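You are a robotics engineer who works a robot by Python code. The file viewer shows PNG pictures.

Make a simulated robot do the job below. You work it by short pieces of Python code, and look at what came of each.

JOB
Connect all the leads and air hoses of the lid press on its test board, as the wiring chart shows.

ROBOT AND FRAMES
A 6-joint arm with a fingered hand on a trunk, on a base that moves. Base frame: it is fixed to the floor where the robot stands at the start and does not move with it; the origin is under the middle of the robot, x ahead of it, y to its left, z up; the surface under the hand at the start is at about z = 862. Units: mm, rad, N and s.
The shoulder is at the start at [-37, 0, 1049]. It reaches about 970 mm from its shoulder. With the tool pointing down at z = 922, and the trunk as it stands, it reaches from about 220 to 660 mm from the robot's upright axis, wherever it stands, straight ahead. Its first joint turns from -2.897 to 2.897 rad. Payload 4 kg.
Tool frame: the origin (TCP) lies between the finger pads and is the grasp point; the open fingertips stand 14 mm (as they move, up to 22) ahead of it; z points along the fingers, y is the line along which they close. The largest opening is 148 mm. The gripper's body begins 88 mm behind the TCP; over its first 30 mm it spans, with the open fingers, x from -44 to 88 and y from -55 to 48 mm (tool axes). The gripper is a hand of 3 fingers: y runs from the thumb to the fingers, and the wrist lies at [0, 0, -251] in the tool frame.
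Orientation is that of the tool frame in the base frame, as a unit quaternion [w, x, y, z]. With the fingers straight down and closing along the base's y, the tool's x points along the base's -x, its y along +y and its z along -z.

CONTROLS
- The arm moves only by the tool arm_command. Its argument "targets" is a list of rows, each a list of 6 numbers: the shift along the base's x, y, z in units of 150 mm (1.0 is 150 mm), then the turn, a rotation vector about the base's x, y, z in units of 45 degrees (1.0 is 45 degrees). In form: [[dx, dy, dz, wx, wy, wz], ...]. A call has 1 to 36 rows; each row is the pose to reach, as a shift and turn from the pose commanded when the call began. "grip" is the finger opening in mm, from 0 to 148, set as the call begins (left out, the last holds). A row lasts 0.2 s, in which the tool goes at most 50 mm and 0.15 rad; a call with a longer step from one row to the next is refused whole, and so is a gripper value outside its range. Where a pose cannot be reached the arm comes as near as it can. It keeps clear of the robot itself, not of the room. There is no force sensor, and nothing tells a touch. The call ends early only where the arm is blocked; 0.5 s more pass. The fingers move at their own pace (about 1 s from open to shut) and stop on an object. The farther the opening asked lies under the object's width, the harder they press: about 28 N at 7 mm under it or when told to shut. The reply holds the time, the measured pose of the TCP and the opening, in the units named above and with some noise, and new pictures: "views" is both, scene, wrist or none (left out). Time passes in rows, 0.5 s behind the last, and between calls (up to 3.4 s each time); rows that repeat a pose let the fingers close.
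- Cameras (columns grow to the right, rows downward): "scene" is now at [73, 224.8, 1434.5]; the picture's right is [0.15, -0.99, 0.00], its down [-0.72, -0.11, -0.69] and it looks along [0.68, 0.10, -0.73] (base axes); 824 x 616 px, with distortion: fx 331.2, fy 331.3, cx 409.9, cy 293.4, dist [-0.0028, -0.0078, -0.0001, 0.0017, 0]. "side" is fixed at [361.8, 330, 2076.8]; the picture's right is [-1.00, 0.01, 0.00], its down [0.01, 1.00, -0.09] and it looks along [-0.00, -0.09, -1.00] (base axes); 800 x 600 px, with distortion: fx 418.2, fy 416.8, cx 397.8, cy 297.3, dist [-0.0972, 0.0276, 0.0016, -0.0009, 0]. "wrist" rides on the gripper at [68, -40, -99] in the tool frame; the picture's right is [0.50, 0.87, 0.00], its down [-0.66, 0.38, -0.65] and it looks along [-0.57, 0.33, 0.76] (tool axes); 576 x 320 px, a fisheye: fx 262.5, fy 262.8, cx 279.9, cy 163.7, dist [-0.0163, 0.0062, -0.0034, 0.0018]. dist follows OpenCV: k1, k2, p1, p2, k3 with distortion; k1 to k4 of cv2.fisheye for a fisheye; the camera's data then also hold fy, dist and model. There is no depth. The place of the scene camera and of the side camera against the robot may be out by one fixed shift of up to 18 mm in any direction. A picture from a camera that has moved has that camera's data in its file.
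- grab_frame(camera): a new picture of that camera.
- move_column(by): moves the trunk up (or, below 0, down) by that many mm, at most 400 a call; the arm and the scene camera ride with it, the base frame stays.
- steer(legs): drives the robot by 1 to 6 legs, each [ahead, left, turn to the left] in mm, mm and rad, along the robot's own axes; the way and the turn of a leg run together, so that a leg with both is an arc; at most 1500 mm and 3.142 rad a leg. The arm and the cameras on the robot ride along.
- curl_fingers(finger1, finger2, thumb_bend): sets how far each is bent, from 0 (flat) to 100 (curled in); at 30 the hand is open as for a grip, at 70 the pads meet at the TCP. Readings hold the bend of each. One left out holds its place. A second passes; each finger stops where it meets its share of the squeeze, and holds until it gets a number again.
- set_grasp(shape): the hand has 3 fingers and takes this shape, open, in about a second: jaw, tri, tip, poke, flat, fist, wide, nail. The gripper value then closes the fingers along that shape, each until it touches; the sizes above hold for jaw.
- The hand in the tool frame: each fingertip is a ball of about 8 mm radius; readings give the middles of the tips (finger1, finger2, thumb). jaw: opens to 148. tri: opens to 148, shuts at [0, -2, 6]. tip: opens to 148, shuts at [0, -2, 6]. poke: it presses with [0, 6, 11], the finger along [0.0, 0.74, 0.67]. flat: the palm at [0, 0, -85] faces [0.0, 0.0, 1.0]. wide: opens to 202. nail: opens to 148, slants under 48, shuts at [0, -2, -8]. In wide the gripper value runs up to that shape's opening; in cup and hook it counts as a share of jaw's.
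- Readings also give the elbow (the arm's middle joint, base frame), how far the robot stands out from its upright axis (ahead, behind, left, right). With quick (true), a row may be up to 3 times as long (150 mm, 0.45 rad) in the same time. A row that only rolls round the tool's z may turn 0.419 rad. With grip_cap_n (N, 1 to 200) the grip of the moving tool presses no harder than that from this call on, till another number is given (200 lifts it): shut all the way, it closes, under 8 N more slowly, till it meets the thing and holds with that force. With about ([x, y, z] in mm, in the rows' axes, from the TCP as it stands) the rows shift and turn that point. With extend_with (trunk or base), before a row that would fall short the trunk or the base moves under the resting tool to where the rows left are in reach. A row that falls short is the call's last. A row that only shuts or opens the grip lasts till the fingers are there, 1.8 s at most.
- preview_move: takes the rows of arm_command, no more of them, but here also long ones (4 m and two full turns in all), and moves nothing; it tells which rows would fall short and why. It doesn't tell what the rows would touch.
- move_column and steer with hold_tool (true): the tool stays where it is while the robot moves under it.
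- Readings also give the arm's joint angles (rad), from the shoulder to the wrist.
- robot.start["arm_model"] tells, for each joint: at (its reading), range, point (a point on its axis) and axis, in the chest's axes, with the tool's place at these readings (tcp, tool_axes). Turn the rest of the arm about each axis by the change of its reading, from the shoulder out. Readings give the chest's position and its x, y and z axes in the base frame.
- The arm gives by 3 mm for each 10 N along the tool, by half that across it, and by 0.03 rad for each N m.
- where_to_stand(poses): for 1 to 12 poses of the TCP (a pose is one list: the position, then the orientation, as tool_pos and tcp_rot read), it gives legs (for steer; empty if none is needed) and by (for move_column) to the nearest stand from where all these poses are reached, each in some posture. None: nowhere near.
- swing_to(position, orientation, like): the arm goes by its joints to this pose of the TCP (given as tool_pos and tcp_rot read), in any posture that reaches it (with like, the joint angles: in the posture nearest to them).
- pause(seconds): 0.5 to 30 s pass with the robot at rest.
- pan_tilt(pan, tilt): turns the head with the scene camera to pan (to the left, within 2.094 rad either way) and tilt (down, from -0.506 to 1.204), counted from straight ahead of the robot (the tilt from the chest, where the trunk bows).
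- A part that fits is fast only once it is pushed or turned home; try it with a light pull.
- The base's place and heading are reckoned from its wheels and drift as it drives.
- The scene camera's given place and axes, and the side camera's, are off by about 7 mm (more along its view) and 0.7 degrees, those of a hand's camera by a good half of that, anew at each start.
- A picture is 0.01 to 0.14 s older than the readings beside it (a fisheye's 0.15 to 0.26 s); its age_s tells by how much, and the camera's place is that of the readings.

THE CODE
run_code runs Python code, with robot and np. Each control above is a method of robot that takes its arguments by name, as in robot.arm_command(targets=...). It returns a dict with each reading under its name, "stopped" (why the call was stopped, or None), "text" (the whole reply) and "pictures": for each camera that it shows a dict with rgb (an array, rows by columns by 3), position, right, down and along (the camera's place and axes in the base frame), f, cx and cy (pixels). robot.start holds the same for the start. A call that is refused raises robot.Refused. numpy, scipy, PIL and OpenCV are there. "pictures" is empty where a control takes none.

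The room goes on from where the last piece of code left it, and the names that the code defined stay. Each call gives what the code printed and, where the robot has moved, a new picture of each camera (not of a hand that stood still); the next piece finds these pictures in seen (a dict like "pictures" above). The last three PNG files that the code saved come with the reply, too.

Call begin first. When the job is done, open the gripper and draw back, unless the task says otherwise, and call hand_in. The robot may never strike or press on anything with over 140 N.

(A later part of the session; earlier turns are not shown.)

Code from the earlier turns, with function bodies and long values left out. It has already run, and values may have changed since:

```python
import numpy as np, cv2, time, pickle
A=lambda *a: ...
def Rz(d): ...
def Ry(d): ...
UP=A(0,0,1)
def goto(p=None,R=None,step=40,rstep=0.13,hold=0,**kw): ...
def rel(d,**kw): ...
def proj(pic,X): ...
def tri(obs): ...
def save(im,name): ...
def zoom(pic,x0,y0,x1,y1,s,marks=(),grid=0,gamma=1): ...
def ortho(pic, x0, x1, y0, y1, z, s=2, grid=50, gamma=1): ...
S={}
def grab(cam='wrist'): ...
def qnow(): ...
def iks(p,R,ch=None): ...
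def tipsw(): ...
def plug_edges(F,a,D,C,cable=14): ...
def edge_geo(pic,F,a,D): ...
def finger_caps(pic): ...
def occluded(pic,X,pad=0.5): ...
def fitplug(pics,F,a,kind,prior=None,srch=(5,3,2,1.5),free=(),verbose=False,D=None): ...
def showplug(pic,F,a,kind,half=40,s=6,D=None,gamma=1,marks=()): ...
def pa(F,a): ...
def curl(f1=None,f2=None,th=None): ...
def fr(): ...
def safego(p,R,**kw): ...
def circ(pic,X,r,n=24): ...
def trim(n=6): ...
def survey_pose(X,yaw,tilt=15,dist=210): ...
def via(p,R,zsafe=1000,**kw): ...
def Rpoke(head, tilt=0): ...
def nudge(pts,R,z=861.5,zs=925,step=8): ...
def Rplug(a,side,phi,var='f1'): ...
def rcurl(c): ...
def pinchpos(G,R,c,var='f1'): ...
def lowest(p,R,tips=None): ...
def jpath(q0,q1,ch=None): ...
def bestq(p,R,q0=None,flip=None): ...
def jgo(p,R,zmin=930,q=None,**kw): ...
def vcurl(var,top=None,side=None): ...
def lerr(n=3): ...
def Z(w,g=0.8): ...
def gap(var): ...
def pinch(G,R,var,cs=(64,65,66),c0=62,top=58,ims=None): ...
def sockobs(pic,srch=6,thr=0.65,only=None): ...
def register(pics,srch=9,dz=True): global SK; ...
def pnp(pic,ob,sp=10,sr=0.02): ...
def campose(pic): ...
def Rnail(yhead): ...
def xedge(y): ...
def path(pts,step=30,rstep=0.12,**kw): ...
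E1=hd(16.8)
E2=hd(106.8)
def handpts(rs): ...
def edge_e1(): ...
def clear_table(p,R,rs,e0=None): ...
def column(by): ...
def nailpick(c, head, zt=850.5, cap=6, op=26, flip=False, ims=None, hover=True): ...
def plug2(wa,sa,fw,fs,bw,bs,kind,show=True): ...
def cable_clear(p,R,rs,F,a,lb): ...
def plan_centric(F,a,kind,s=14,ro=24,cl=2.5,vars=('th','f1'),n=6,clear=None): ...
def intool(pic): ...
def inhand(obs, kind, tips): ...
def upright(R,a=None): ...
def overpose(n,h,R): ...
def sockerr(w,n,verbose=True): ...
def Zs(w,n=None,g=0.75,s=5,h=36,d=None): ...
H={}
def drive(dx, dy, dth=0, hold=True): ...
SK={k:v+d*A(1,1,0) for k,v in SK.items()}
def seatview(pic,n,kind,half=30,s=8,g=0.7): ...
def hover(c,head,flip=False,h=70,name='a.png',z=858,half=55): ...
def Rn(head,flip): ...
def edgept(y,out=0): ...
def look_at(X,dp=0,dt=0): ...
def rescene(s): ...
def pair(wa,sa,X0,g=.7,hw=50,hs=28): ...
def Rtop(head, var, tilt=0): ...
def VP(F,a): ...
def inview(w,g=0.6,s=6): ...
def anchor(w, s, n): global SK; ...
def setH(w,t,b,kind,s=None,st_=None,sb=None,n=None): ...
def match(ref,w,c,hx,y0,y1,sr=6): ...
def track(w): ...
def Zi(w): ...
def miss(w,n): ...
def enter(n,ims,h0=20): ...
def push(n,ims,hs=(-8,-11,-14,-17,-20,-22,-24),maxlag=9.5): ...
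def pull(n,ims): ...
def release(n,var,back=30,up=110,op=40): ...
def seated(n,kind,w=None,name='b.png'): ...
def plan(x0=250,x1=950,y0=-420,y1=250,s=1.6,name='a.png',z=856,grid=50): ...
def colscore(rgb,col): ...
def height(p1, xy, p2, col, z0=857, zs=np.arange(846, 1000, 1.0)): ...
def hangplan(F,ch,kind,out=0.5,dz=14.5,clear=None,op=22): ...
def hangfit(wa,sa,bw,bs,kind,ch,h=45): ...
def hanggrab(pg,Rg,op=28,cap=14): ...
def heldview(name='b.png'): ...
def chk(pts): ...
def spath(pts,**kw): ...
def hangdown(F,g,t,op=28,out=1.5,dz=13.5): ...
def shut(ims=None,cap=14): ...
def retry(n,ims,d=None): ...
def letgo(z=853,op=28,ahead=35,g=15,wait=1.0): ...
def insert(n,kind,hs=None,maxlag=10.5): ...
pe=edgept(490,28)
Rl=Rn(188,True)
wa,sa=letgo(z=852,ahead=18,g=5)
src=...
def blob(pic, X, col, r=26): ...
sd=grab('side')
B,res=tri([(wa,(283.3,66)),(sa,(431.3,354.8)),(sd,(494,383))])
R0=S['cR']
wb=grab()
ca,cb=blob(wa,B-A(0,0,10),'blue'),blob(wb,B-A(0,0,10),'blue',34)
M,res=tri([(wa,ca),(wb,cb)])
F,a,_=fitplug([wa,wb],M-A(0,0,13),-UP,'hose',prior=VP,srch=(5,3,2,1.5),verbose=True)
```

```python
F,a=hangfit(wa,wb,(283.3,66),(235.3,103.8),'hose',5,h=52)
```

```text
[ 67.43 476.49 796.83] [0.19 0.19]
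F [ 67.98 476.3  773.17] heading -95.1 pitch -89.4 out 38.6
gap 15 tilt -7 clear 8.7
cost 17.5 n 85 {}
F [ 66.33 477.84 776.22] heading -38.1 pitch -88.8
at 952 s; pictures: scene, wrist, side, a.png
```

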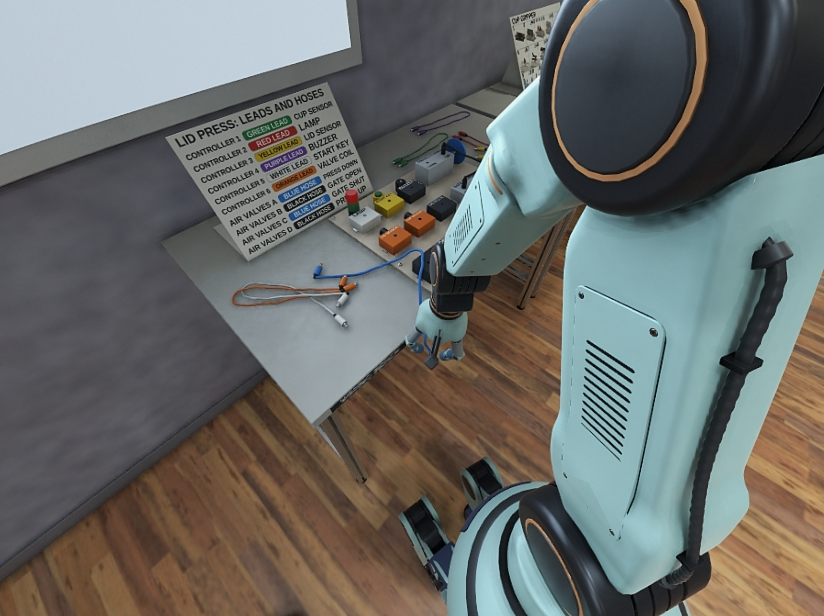

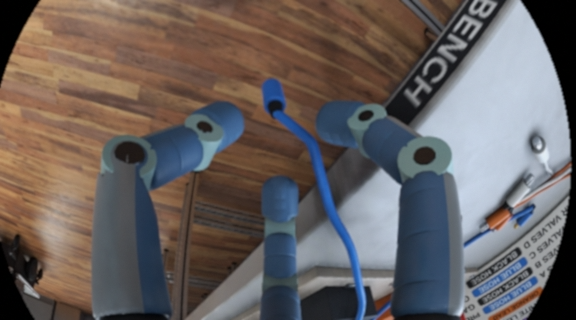

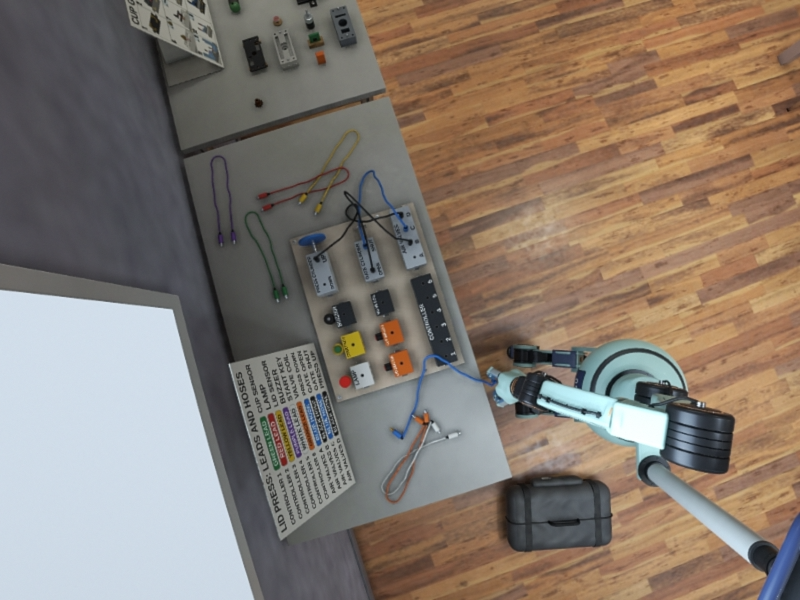

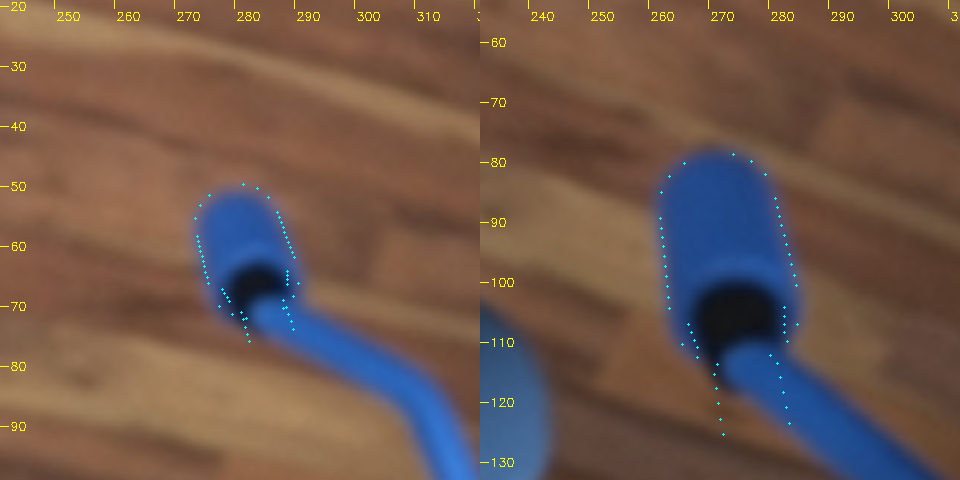

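```python
ims=hangdown(F,15,-9,out=1,dz=14); r_=shut(ims)
if 10<r_<14:
    p0=S['cp'].copy(); Rg=S['cR']
    spath([(p0+A(0,0,80)-5*E1,Rg),(A(100,470,990),Rtop(15,'th',-4)),(A(270,450,1080),Rtop(30,'th',0))],step=22)
    drive(240,-290); look_at([450,250,880]); fr()
```

```text
clear 12.148374959381982
e [-0.89  0.36 -0.94] down [ 2.54 -0.01 -0.34]
r [11.99 14.92 10.5 ] z [6.1 4.  5.4] bend [68.0, 67.0, 68.0] world z [790.75 793.03 788.94]
r [11.52 14.   10.  ] z [5.7 5.1 5.2] bend [69.0, 67.0, 68.0] world z [791.06 791.82 789.12]
path True 0.14 0.22 q1min -0.07 [ 0.15  0.34  1.23  0.03  1.39 -0.67]
[-9.0, 237.4, -0.002] [273.2, 450.1, 1080.0] [-0.682, -0.113, 0.0, 1.911, -0.126, 1.204, 0.199]
r [11.52 14.   10.  ] z [5.7 5.1 5.2] bend [69.0, 67.0, 68.0] world z [1074.28 1074.96 1074.78]
at 974 s; pictures: scene, wrist, side, b.png
```

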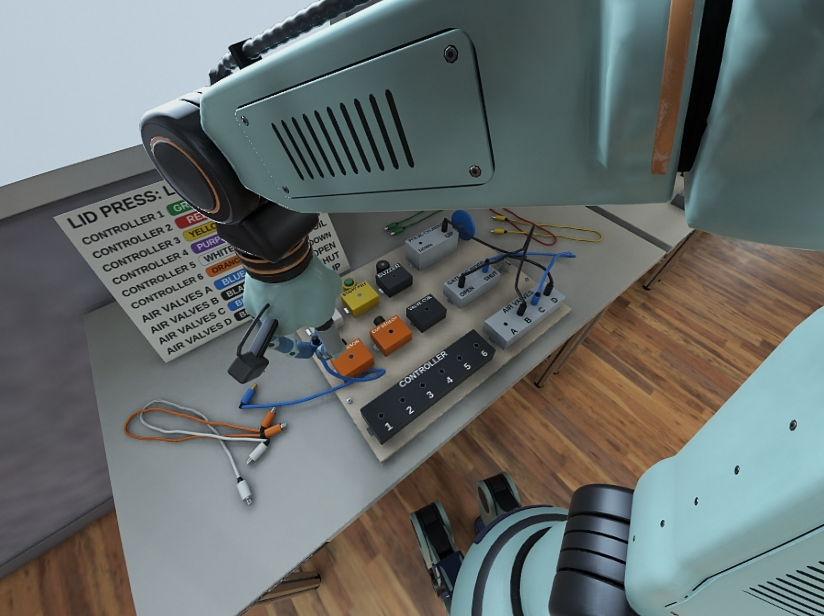

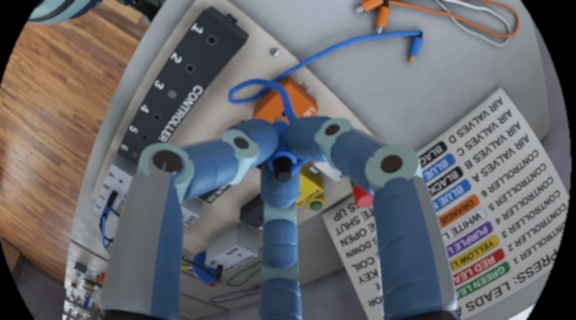

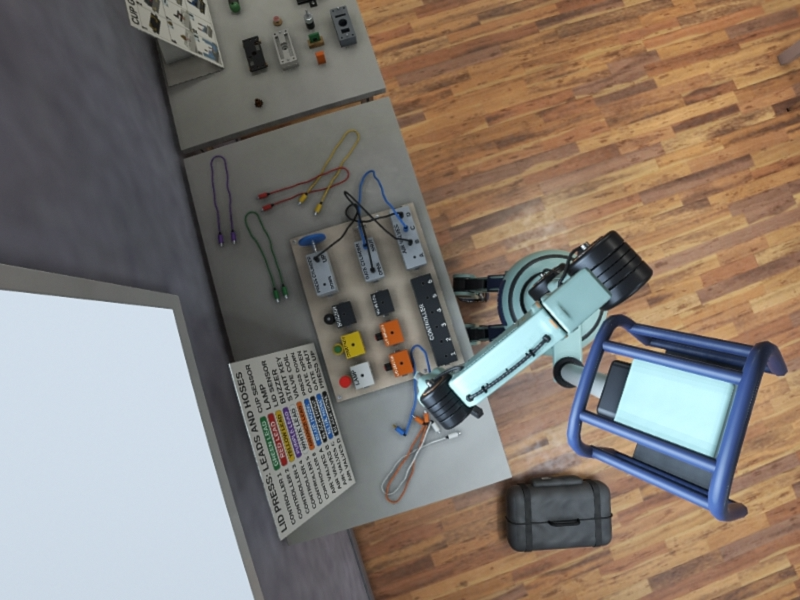

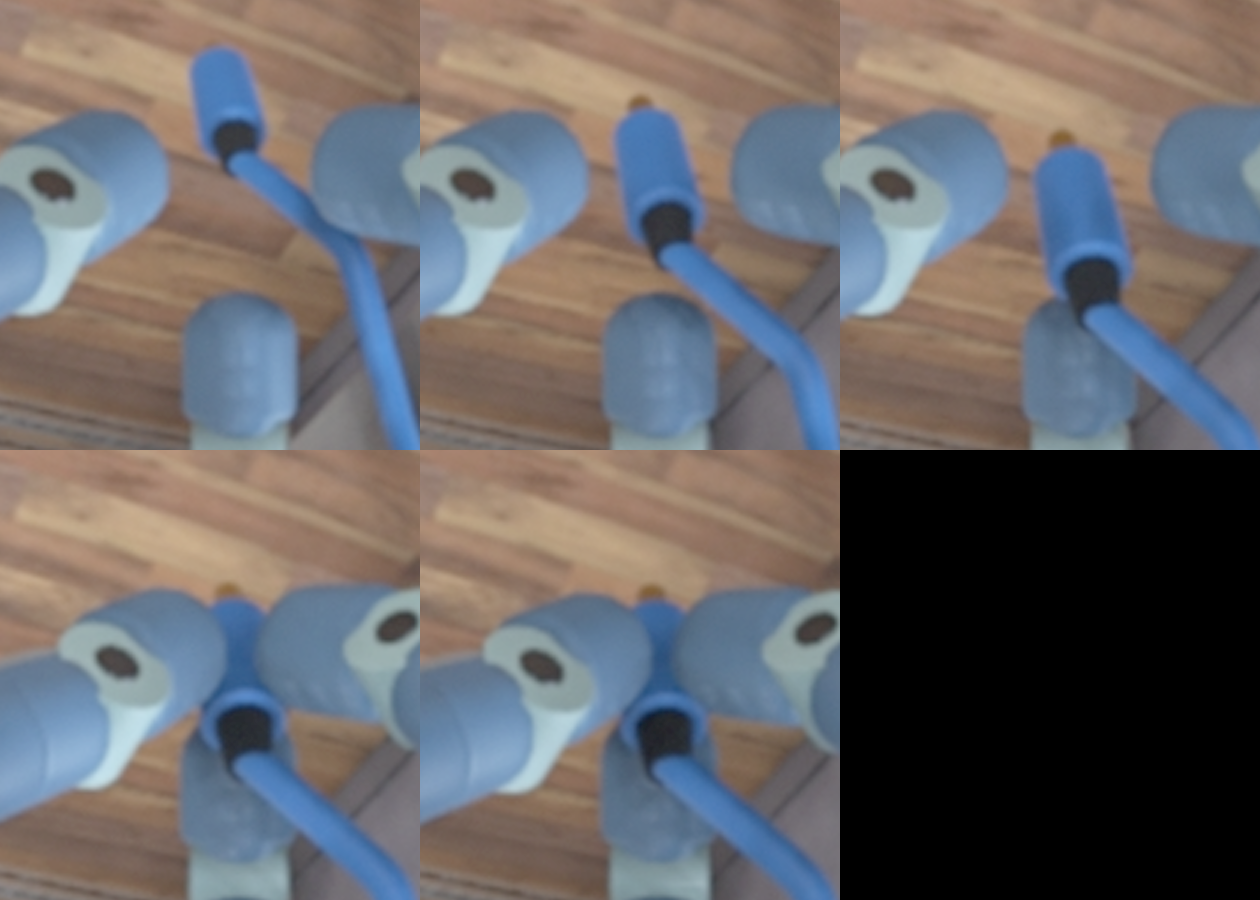

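```python
R2=Rtop(100,'th',0)
spath([(A(400,370,1130),Rtop(60,'th',0)),(A(520,230,1110),R2),(SK['DOWN']+A(0,0,125),R2),(SK['DOWN']+A(0,0,88),R2)],step=20)
goto(hold=3); w,s=heldview('a.png')
```

```text
path True 0.52 0.19 q1min -0.11 [ 0.09  0.52  1.13  0.02  1.31 -1.84]
scene pnp 13 [ 3.64 -2.62  2.66  0.33  1.83  1.28] 0.03
at 980 s; pictures: scene, wrist, side, a.png
```

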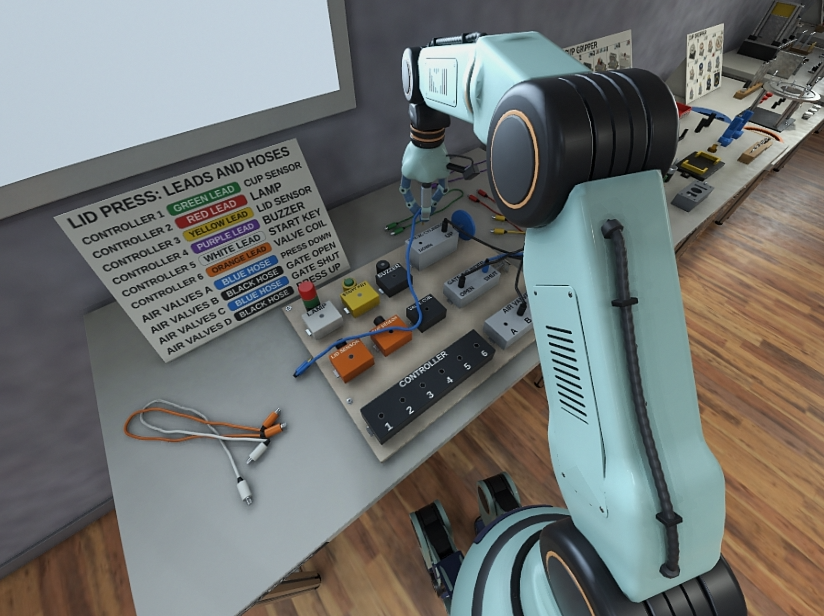

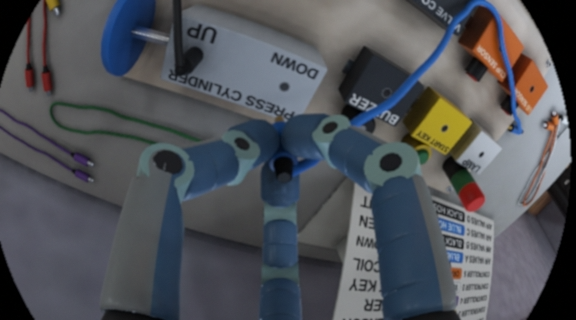

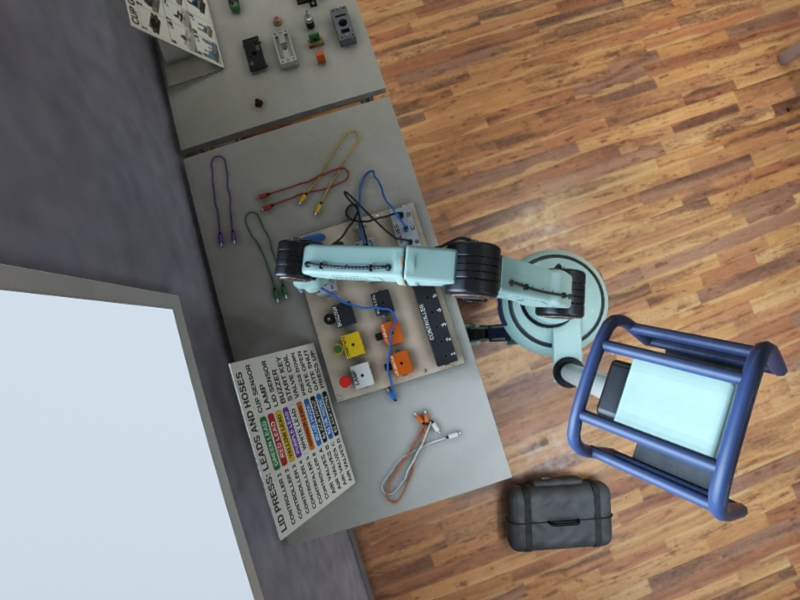

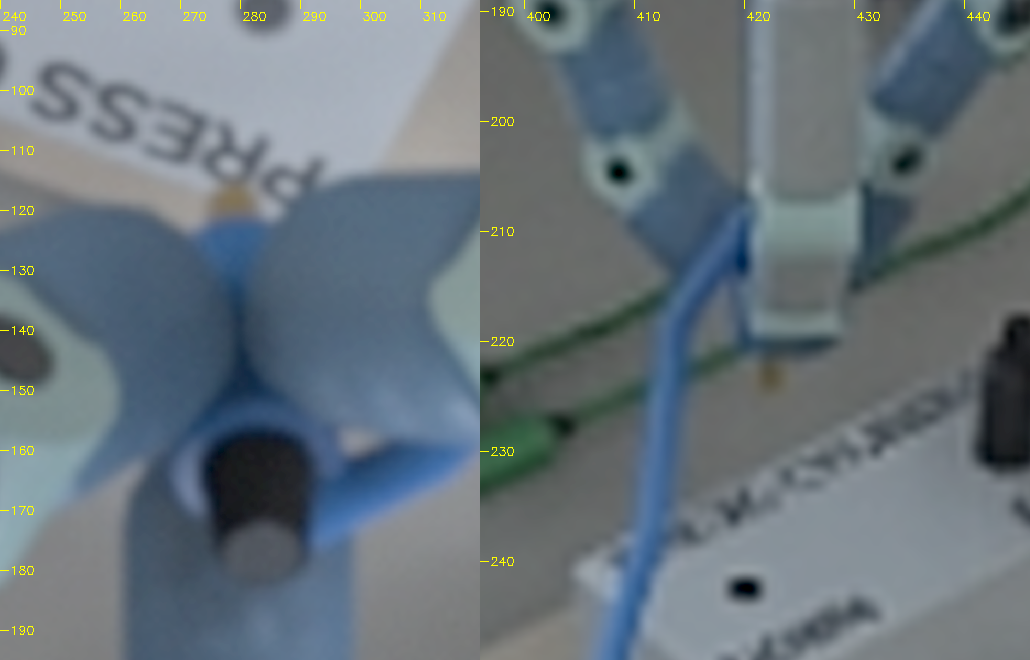

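```python
setH(w,(279,119.3),(282.5,163),'hose',s,(422.4,223.2),None,'DOWN')
ok=insert('DOWN','hose')
```

```text
scene pnp 13 [ 0.09 -1.61  1.64  0.23  1.57  1.39] 0.04
tip [ 0.25 -0.57 33.46] back [-2.24  2.69  0.25] axis [ 0.07 -0.1   0.99] tilt 7.0 cost 3.3 sd [0.64 0.42 1.01]
track [0.   0.25] 0.88 [0. 0.] 0.96
miss [ -0.1   -0.36 -18.89]
track [0.   0.25] 0.87 [-0.25  0.  ] 0.97
miss [ -0.64  -0.74 -11.38]
no sockets seen
miss None
False
at 984 s; pictures: scene, wrist, side, a.png
```

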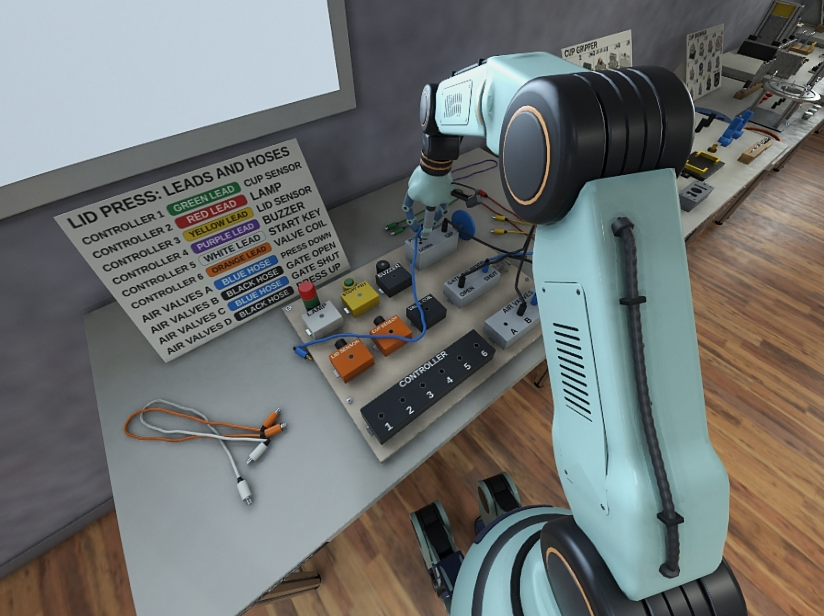

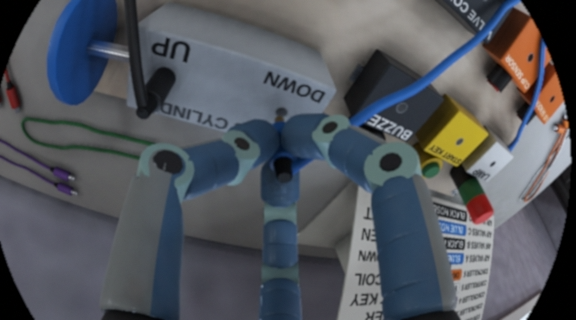

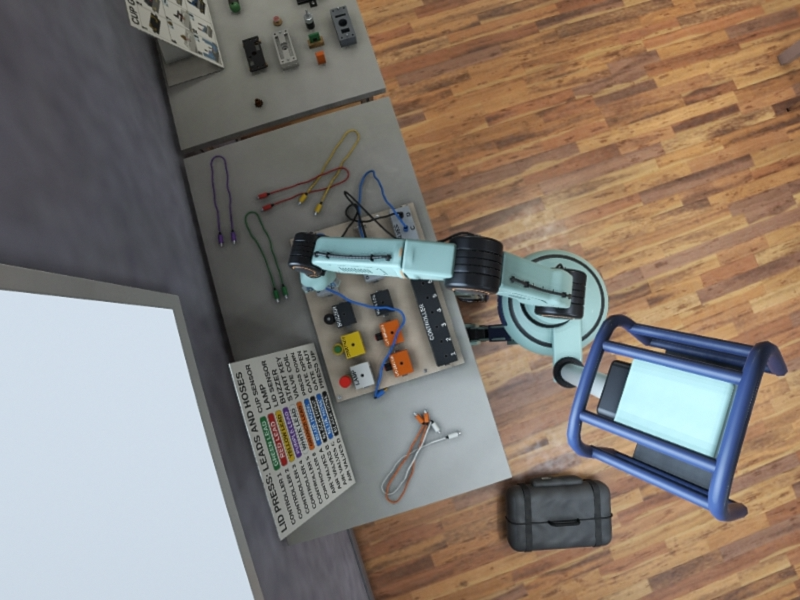

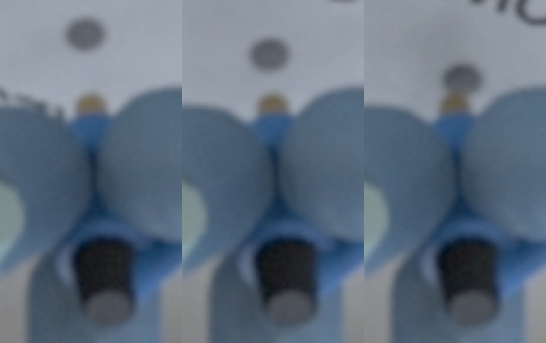

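```python
src='''
REG={'DOWN':(-22,26,-60,24),'A':(-24,26,-60,26),'B':(-24,26,-60,60),'OPEN':(-22,26,-60,24)}
for k_ in ('C1','C2','C3','C4','C5','C6'): REG[k_]=(-26,30,-60 if k_!='C6' else -26,60 if k_!='C1' else 26)
def gray(w): return cv2.GaussianBlur(w['rgb'].astype(np.float32).mean(2),(0,0),0.9)
def samp(g,uv): uv=uv.astype(np.float32); return cv2.remap(g,uv[None,:,0],uv[None,:,1],cv2.INTER_LINEAR,borderMode=cv2.BORDER_REPLICATE)[0]
def hidden(w,X):
    o=occluded(w,X,2.5); uv=proj(w,X); o|=(uv[:,0]<4)|(uv[:,1]<4)|(uv[:,0]>571)|(uv[:,1]>315)
    if 'T' in H:
        for s_,r_ in ((0,7),(6,7),(14,13),(24,15),(34,16),(44,16)):
            c=proj(w,w['tp']+w['tR']@(H['T']-s_*H['a']))[0]; o|=np.linalg.norm(uv-c,axis=1)<r_
    return o
def settop(w,n,d):
    u0,u1,v0,v1=REG.get(n,(-23,23,-27,27)); u,v=np.meshgrid(np.arange(u0,u1,0.7),np.arange(v0,v1,0.7))
    L=u.ravel()[:,None]*E1+v.ravel()[:,None]*E2; X=SK[n]+d+L; g=gray(w); uv=proj(w,X)
    gm=np.hypot(cv2.Sobel(g,cv2.CV_32F,1,0),cv2.Sobel(g,cv2.CV_32F,0,1))/8
    k=~hidden(w,X)&(samp(cv2.GaussianBlur(gm,(0,0),1.0),uv)>1.5); H['top']=(n,L[k],samp(g,uv[k]))
def topalign(w,n,d0):
    _,L,I=H['top']; g=gray(w); k=~hidden(w,SK[n]+d0+L); L,I=L[k],I[k]
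    if len(L)<150: return None
    best=max(((np.corrcoef(samp(g,proj(w,SK[n]+d0+A(a,b,0)+L[::3])),I[::3])[0,1],a,b) for a in np.arange(-3,3.1,1) for b in np.arange(-3,3.1,1)))
    x=np.r_[d0+A(best[1],best[2],0),1,0]; gx,gy=cv2.Sobel(g,cv2.CV_32F,1,0)/8,cv2.Sobel(g,cv2.CV_32F,0,1)/8
    for it in range(12):
        X=SK[n]+x[:3]+L; uv=proj(w,X); r=samp(g,uv)-(x[3]*(I-I.mean())+x[4]+I.mean()); G=np.c_[samp(gx,uv),samp(gy,uv)]
        J=np.c_[np.array([((proj(w,X+0.1*e)-uv)*10*G).sum(1) for e in np.eye(3)]).T,-(I-I.mean()),-np.ones(len(I))]
        sg=1.5*np.median(np.abs(r-np.median(r)))+1; wt=1/(1+(r/(2*sg))**2)/sg**2/25
        P=np.diag([0,0,1/1.2**2,0,0]); x-=np.linalg.solve(J.T@(J*wt[:,None])+P,J.T@(wt*r)+P@x)
    cc=np.corrcoef(samp(g,proj(w,SK[n]+x[:3]+L)),I)[0,1]; H['cc']=cc
    return x[:3] if cc>0.6 else None
def miss(w,n):
    tip=w['tp']+w['tR']@H['T']; d=None
    if (tip-SK[n])[2]>8.5 and n in sockobs(w,5,0.6,only=[n]):
        d=sockerr(w,n,False); settop(w,n,d)
    elif H.get('top') and H['top'][0]==n: d=topalign(w,n,H.get('d',np.zeros(3))*A(1,1,0))
    if d is None:
        d=sockerr(w,n,False)
        if d is None: d=H.get('d'); print('(by the arm alone)')
    if d is None: return None
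    H['d']=d; return SK[n]+d-tip
'''
exec(src); open('lib17.py','w').write(src)
rel([0,0,7],hold=2); w=grab(); print(miss(w,'DOWN'),H['d'],len(H['top'][1]))
for i in range(3):
    rel([0,0,-2.5],hold=1); w=grab(); print(miss(w,'DOWN'),H['d'],H.get('cc'))
```

```text
[  0.24   1.81 -13.35] [-1.77  1.34 -0.01] 2067
[-1.31  0.64 -9.31] [-1.63 -1.02 -0.08] None
[-1.34  0.64 -7.67] [-1.87 -0.55 -0.83] 0.9878586770051706
[-1.5   0.6  -4.39] [-1.8  -0.91 -0.05] 0.9471850480566224
at 987 s; pictures: scene, wrist, side
```

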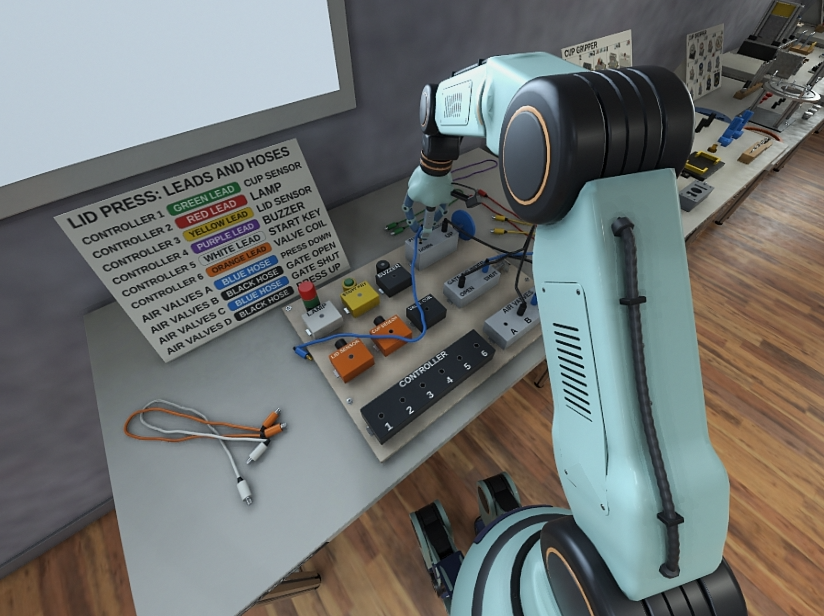

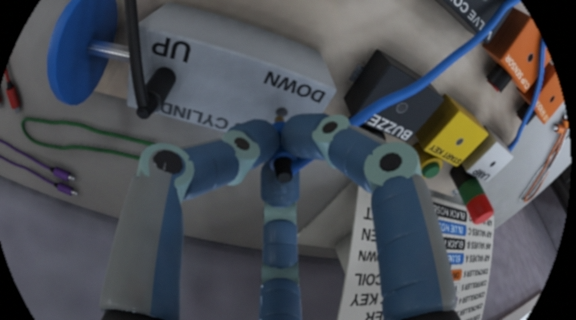

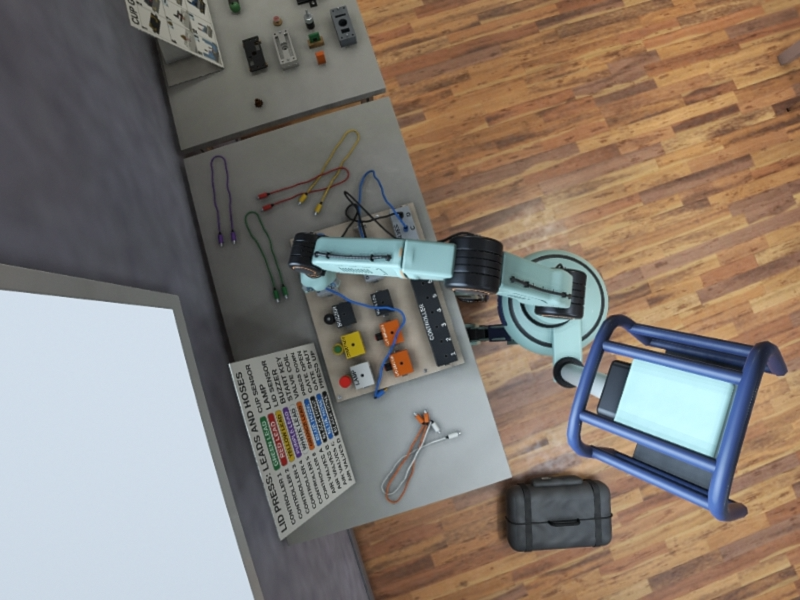

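```python
ok=insert('DOWN','hose')
```

```text
track [0.   0.25] 0.87 [0. 0.] 0.96
miss [ -0.81  -0.25 -19.42]
track [0.   0.25] 0.87 [0. 0.] 0.96
miss [ -0.5   -0.3  -10.86]
miss [-0.01  0.69 -5.13]
at -5: miss [0.61 0.31 4.3 ] lag 0.6 back moved [-0.25  1.  ] 0.95
-8 lag 0.6 hand depth 7.0 slip [-0.25  1.25] 0.93
-11 lag 2.8 hand depth 8.3 slip [0.   1.75] 0.96
-14 lag 4.1 hand depth 9.9 slip [0.   2.25] 0.97
-17 lag 4.1 hand depth 12.5 slip [0. 3.] 0.97
-20 lag 5.2 hand depth 15.0 slip [0.25 3.5 ] 0.96
-22 lag 6.9 hand depth 15.2 slip [0.75 3.75] 0.97
-24 lag 8.0 hand depth 15.8 slip [0.5 5. ] 0.95
-26 lag 9.6 hand depth 16.2 slip [1. 6.] 0.93
pull 0.5 lag 1.5 hand depth 14.5
pull 3.0 lag -0.5 hand depth 14.2
pull 0.5 lag 1.7 hand depth 14.3
True
at 1000 s; pictures: scene, wrist, side, a.png
```

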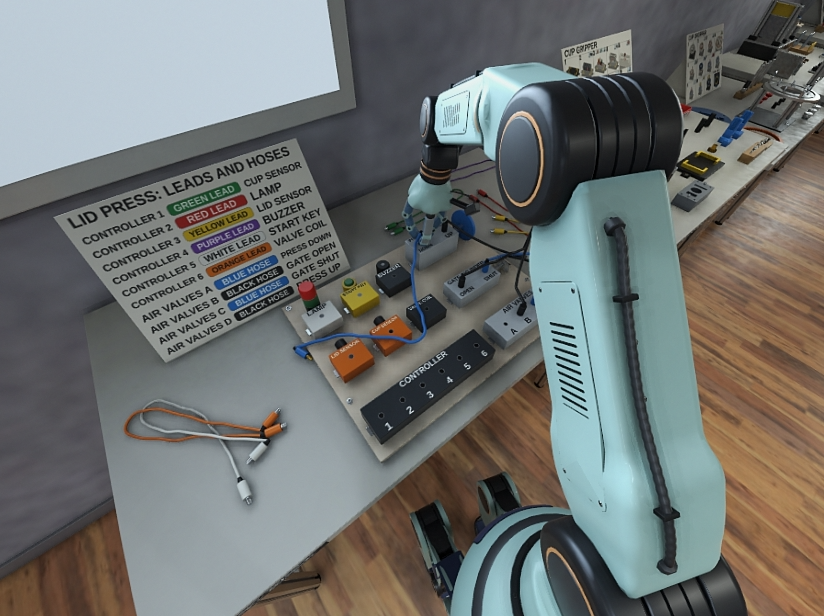

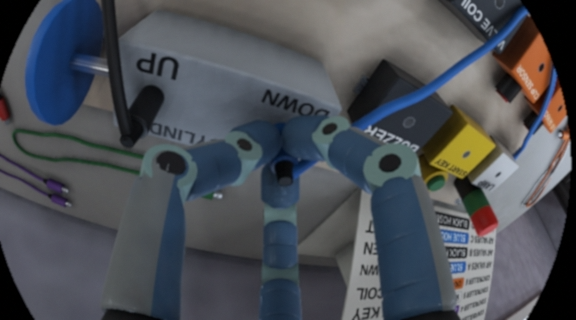

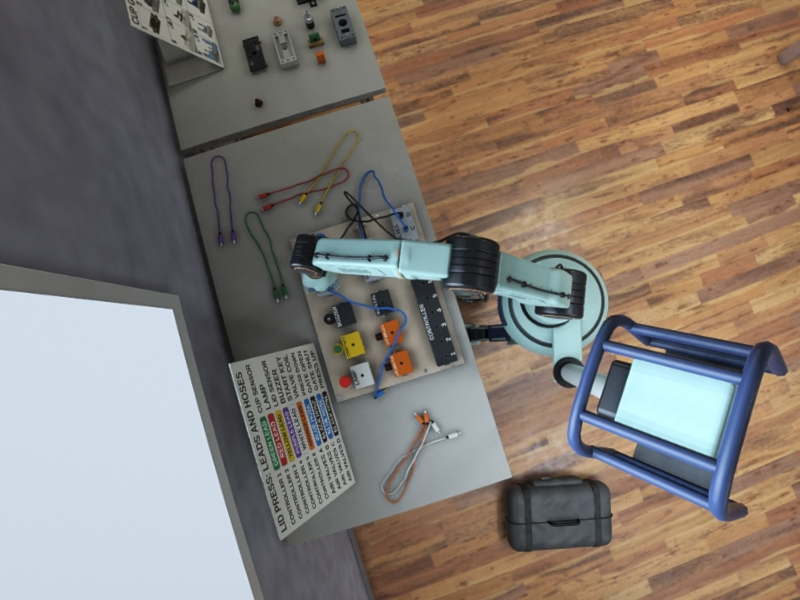

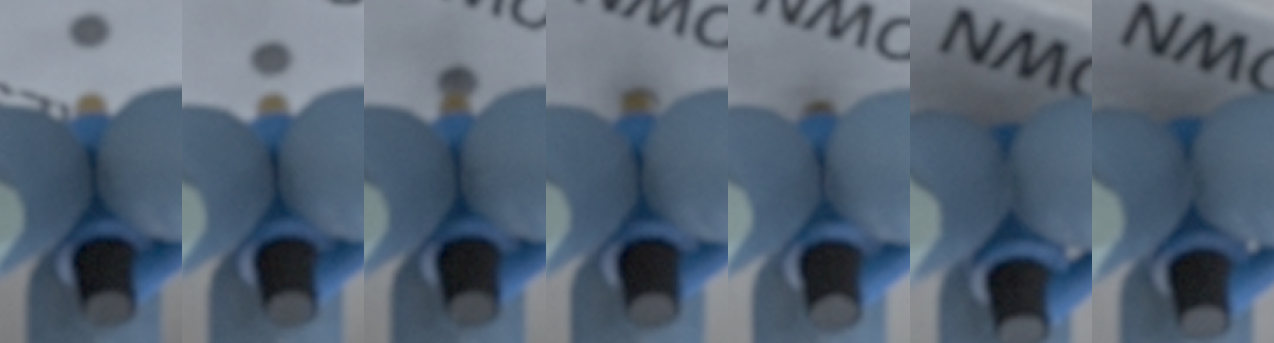

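```python
release('DOWN','th',back=0,up=60,op=34); goto(grip=90,hold=4); seated('DOWN','hose')
rel([0,0,70]); safego(A(420,300,1080),Rtop(60,'th',0),grip=148)
drive(-70,170,hold=True); look_at([380,430,880])
p,R=survey_pose(A(385,470,870),180,15,250); print(p,iks(p,R)[:1],qnow())
p,R=survey_pose(A(385,470,870),0,15,250); print(p,iks(p,R)[:1])
jgo(p,R,zmin=975,hold=3); w=grab(); S['w1']=w
save(ortho(w,290,500,330,570,862,4,20,gamma=0.9),'a.png'); s=rescene(grab('scene'))
```

```text
no sockets seen
scene pnp 13 [ 0.24 -1.3   1.71  0.37  1.48  1.34] 0.04
DOWN front face above the top: -0.9 mm
[-77.7, 403.3, -0.001] [421.7, 300.7, 1079.5] [0.216, 0.291, 0.0, 1.311, 0.042, 1.365, -1.272]
[415.22 470.24 994.52] [array([-0.15,  0.16,  1.8 , -0.09,  0.75,  2.3 ])] [ 0.22  0.29  1.31  0.04  1.36 -1.27]
[354.78 469.76 994.52] [array([-0.13,  0.33,  1.53,  0.01,  1.37, -0.92])]
scene pnp 10 [-1.85 -0.21  1.57  0.67  1.44  1.08] 0.06
at 1015 s; pictures: scene, wrist, side, b.png, a.png
```

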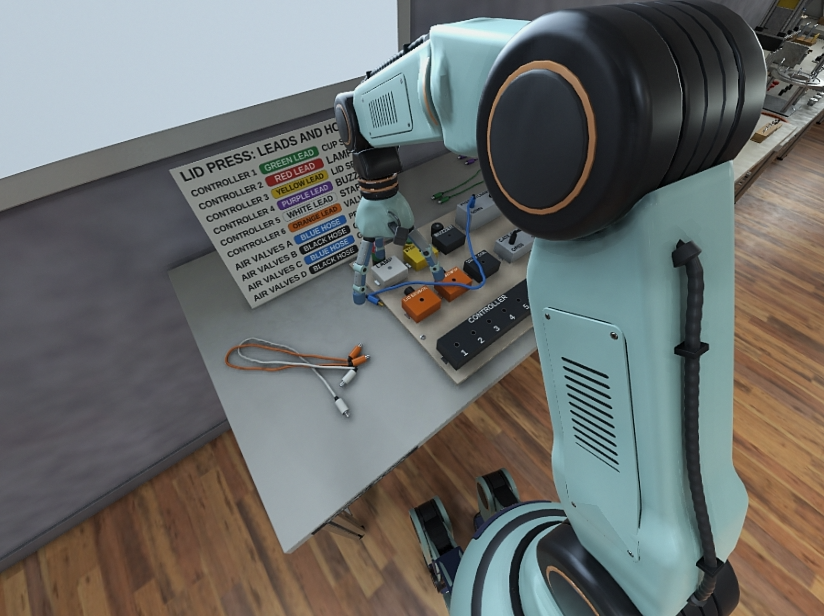

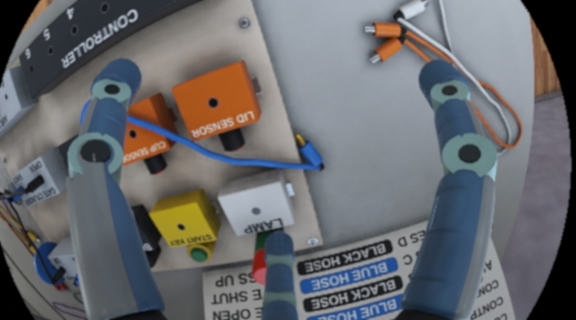

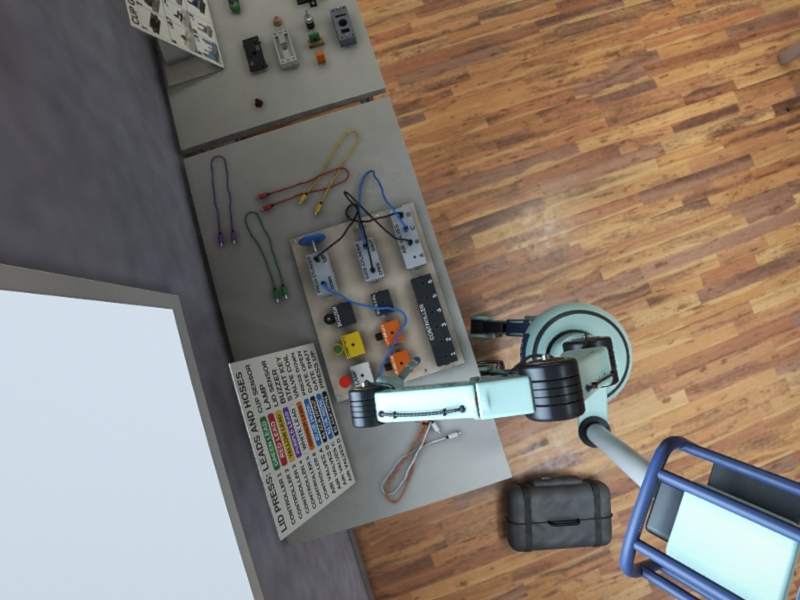

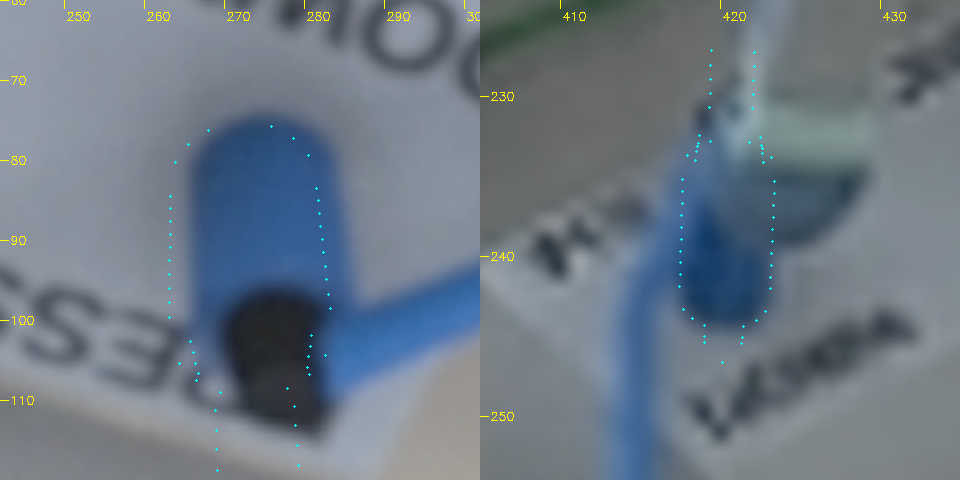

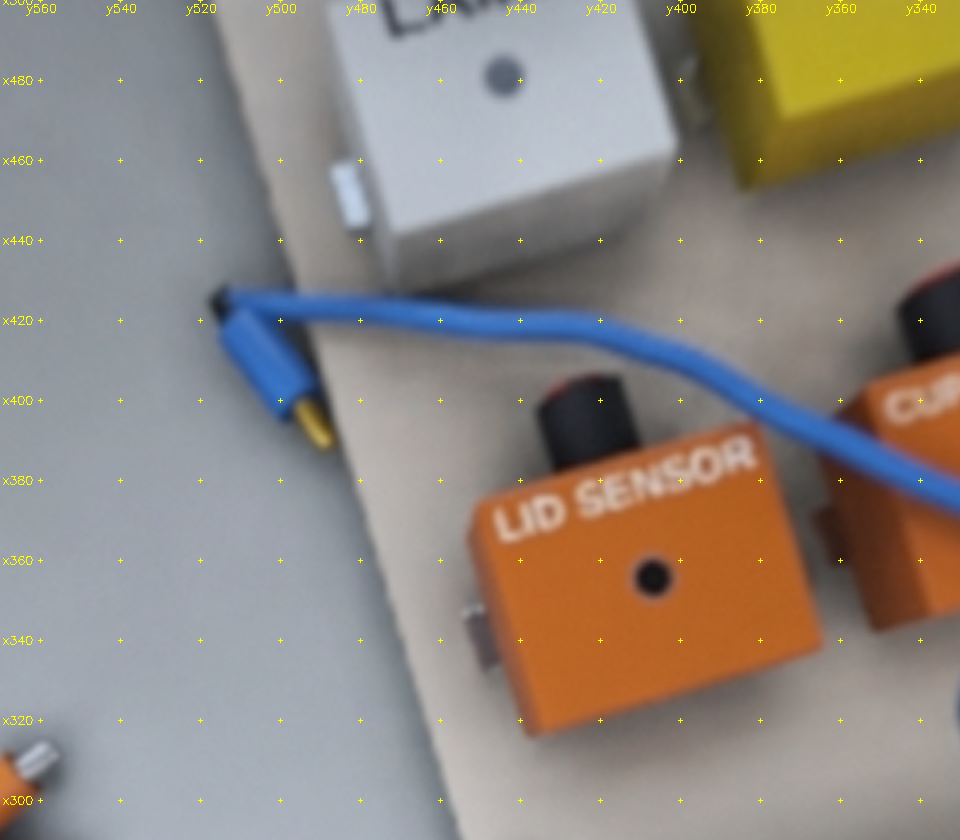

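```python
safego(S['cp']+A(0,-60,10),Rz(50)@S['cR'],hold=3); w2=grab()
for xy in [(425,505),(423,480),(420,450),(418,425),(408,398),(394,370),(384,350),(374,332)]: print(xy,height(w,xy,w2,'blue',z0=862),height(w,xy,s,'blue',z0=862))
save(w2['rgb'],'a.png')
```

```text
(425, 505) [([428.5, 505.9, 855.0], 128), ([427.5, 505.7, 857.0], 128)] [([432.0, 506.9, 848.0], 109), ([431.0, 506.6, 850.0], 109)]
(423, 480) [([423.5, 480.0, 861.0], 143), ([422.0, 479.9, 864.0], 144), ([398.0, 478.4, 913.0], 140)] [([412.2, 479.3, 884.0], 75)]
(420, 450) [([422.4, 449.5, 857.0], 100), ([412.8, 451.4, 877.0], 148), ([380.3, 457.7, 945.0], 146)] [([406.1, 452.7, 891.0], 81)]
(418, 425) [([411.4, 427.7, 876.0], 140), ([410.0, 428.3, 879.0], 139), ([369.6, 445.1, 965.0], 145)] [([401.1, 432.0, 898.0], 78)]
(408, 398) [([400.7, 403.2, 879.0], 146)] [([388.7, 411.7, 907.0], 69)]
(394, 370) [([384.7, 380.5, 887.0], 149)] [([376.9, 389.3, 908.0], 74)]
(384, 350) [([376.4, 361.5, 885.0], 150)] [([367.8, 374.6, 911.0], 73)]
(374, 332) [([369.1, 341.8, 879.0], 142)] [([359.2, 361.4, 913.0], 64), ([348.2, 383.3, 951.0], 41), ([346.2, 387.3, 958.0], 42), ([343.9, 391.9, 966.0], 41)]
at 1017 s; pictures: scene, wrist, side, a.png
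```

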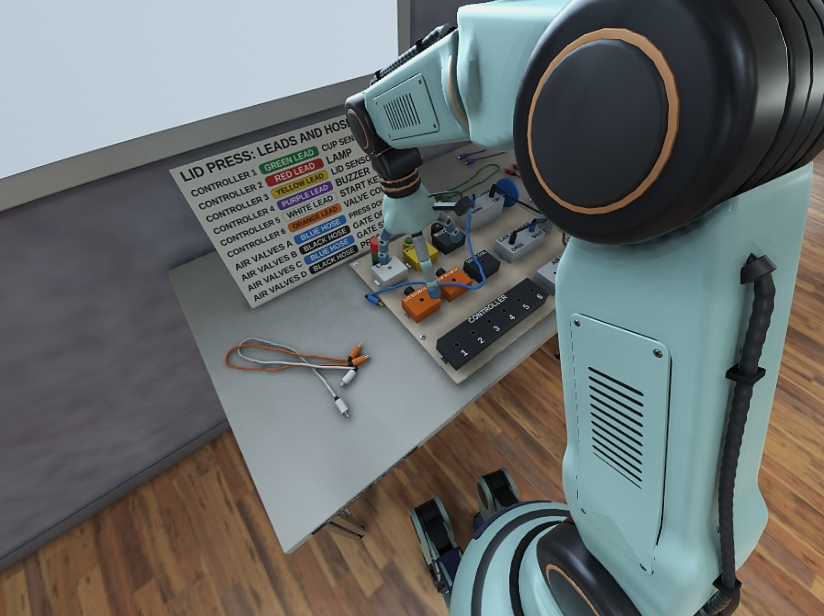

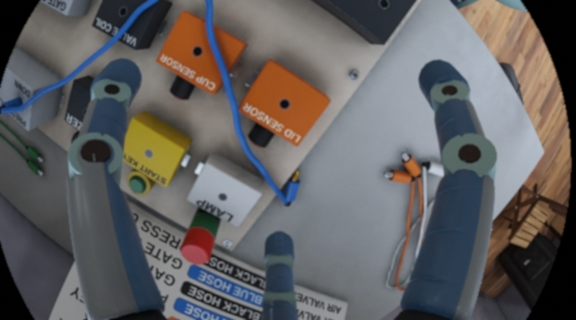

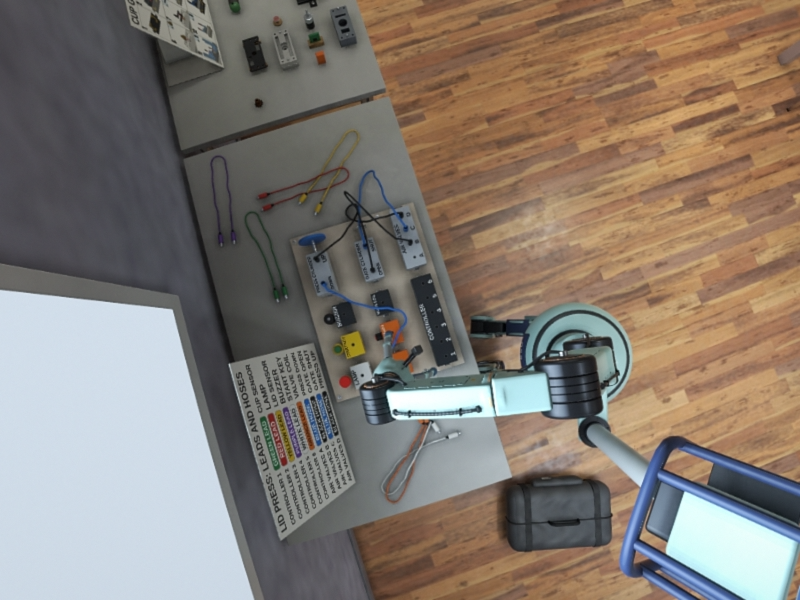

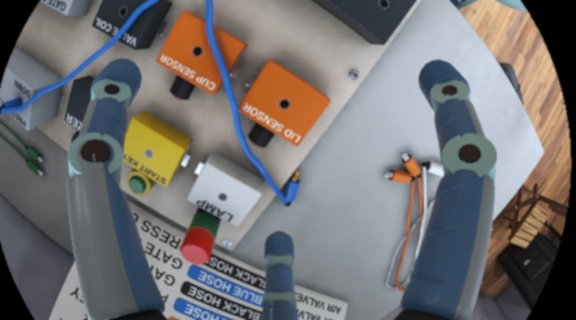

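```python
safego(A(300,440,1000),Ry(-12)@Rz(-50)@S['cR'],hold=3); w3=grab()
safego(A(400,440,1010),Ry(20)@S['cR'],hold=3); w4=grab()
print(campose(w)[0],campose(w3)[0],campose(w4)[0])
for xy in [(425,505),(423,480),(420,450),(418,425),(408,398),(394,370),(384,350),(374,332)]: print(xy,height(w,xy,w3,'blue',z0=862),height(w,xy,w4,'blue',z0=862))
save(np.hstack([w3['rgb'],w4['rgb']]),'a.png')
```

```text
[ 303.41  472.48 1105.91] [ 226.41  441.04 1101.06] [ 363.69  439.03 1127.21]
(425, 505) [([426.5, 505.4, 859.0], 112), ([424.0, 504.7, 864.0], 112)] [([429.0, 506.1, 854.0], 123), ([415.0, 502.3, 882.0], 132)]
(423, 480) [([414.7, 479.5, 879.0], 105)] [([423.5, 480.0, 861.0], 127)]
(420, 450) [([407.1, 452.5, 889.0], 118)] [([414.3, 451.1, 874.0], 130)]
(418, 425) [([401.6, 431.8, 897.0], 116)] [([411.4, 427.7, 876.0], 130)]
(408, 398) [([387.8, 412.4, 909.0], 107)] [([402.0, 402.3, 876.0], 129)]
(394, 370) [([375.8, 390.6, 911.0], 117)] [([385.5, 379.7, 885.0], 134)]
(384, 350) [([366.5, 376.6, 915.0], 123)] [([376.7, 361.0, 884.0], 137)]
(374, 332) [([358.1, 363.7, 917.0], 126)] [([368.8, 342.4, 880.0], 130)]
at 1020 s; pictures: scene, wrist, side, a.png
```

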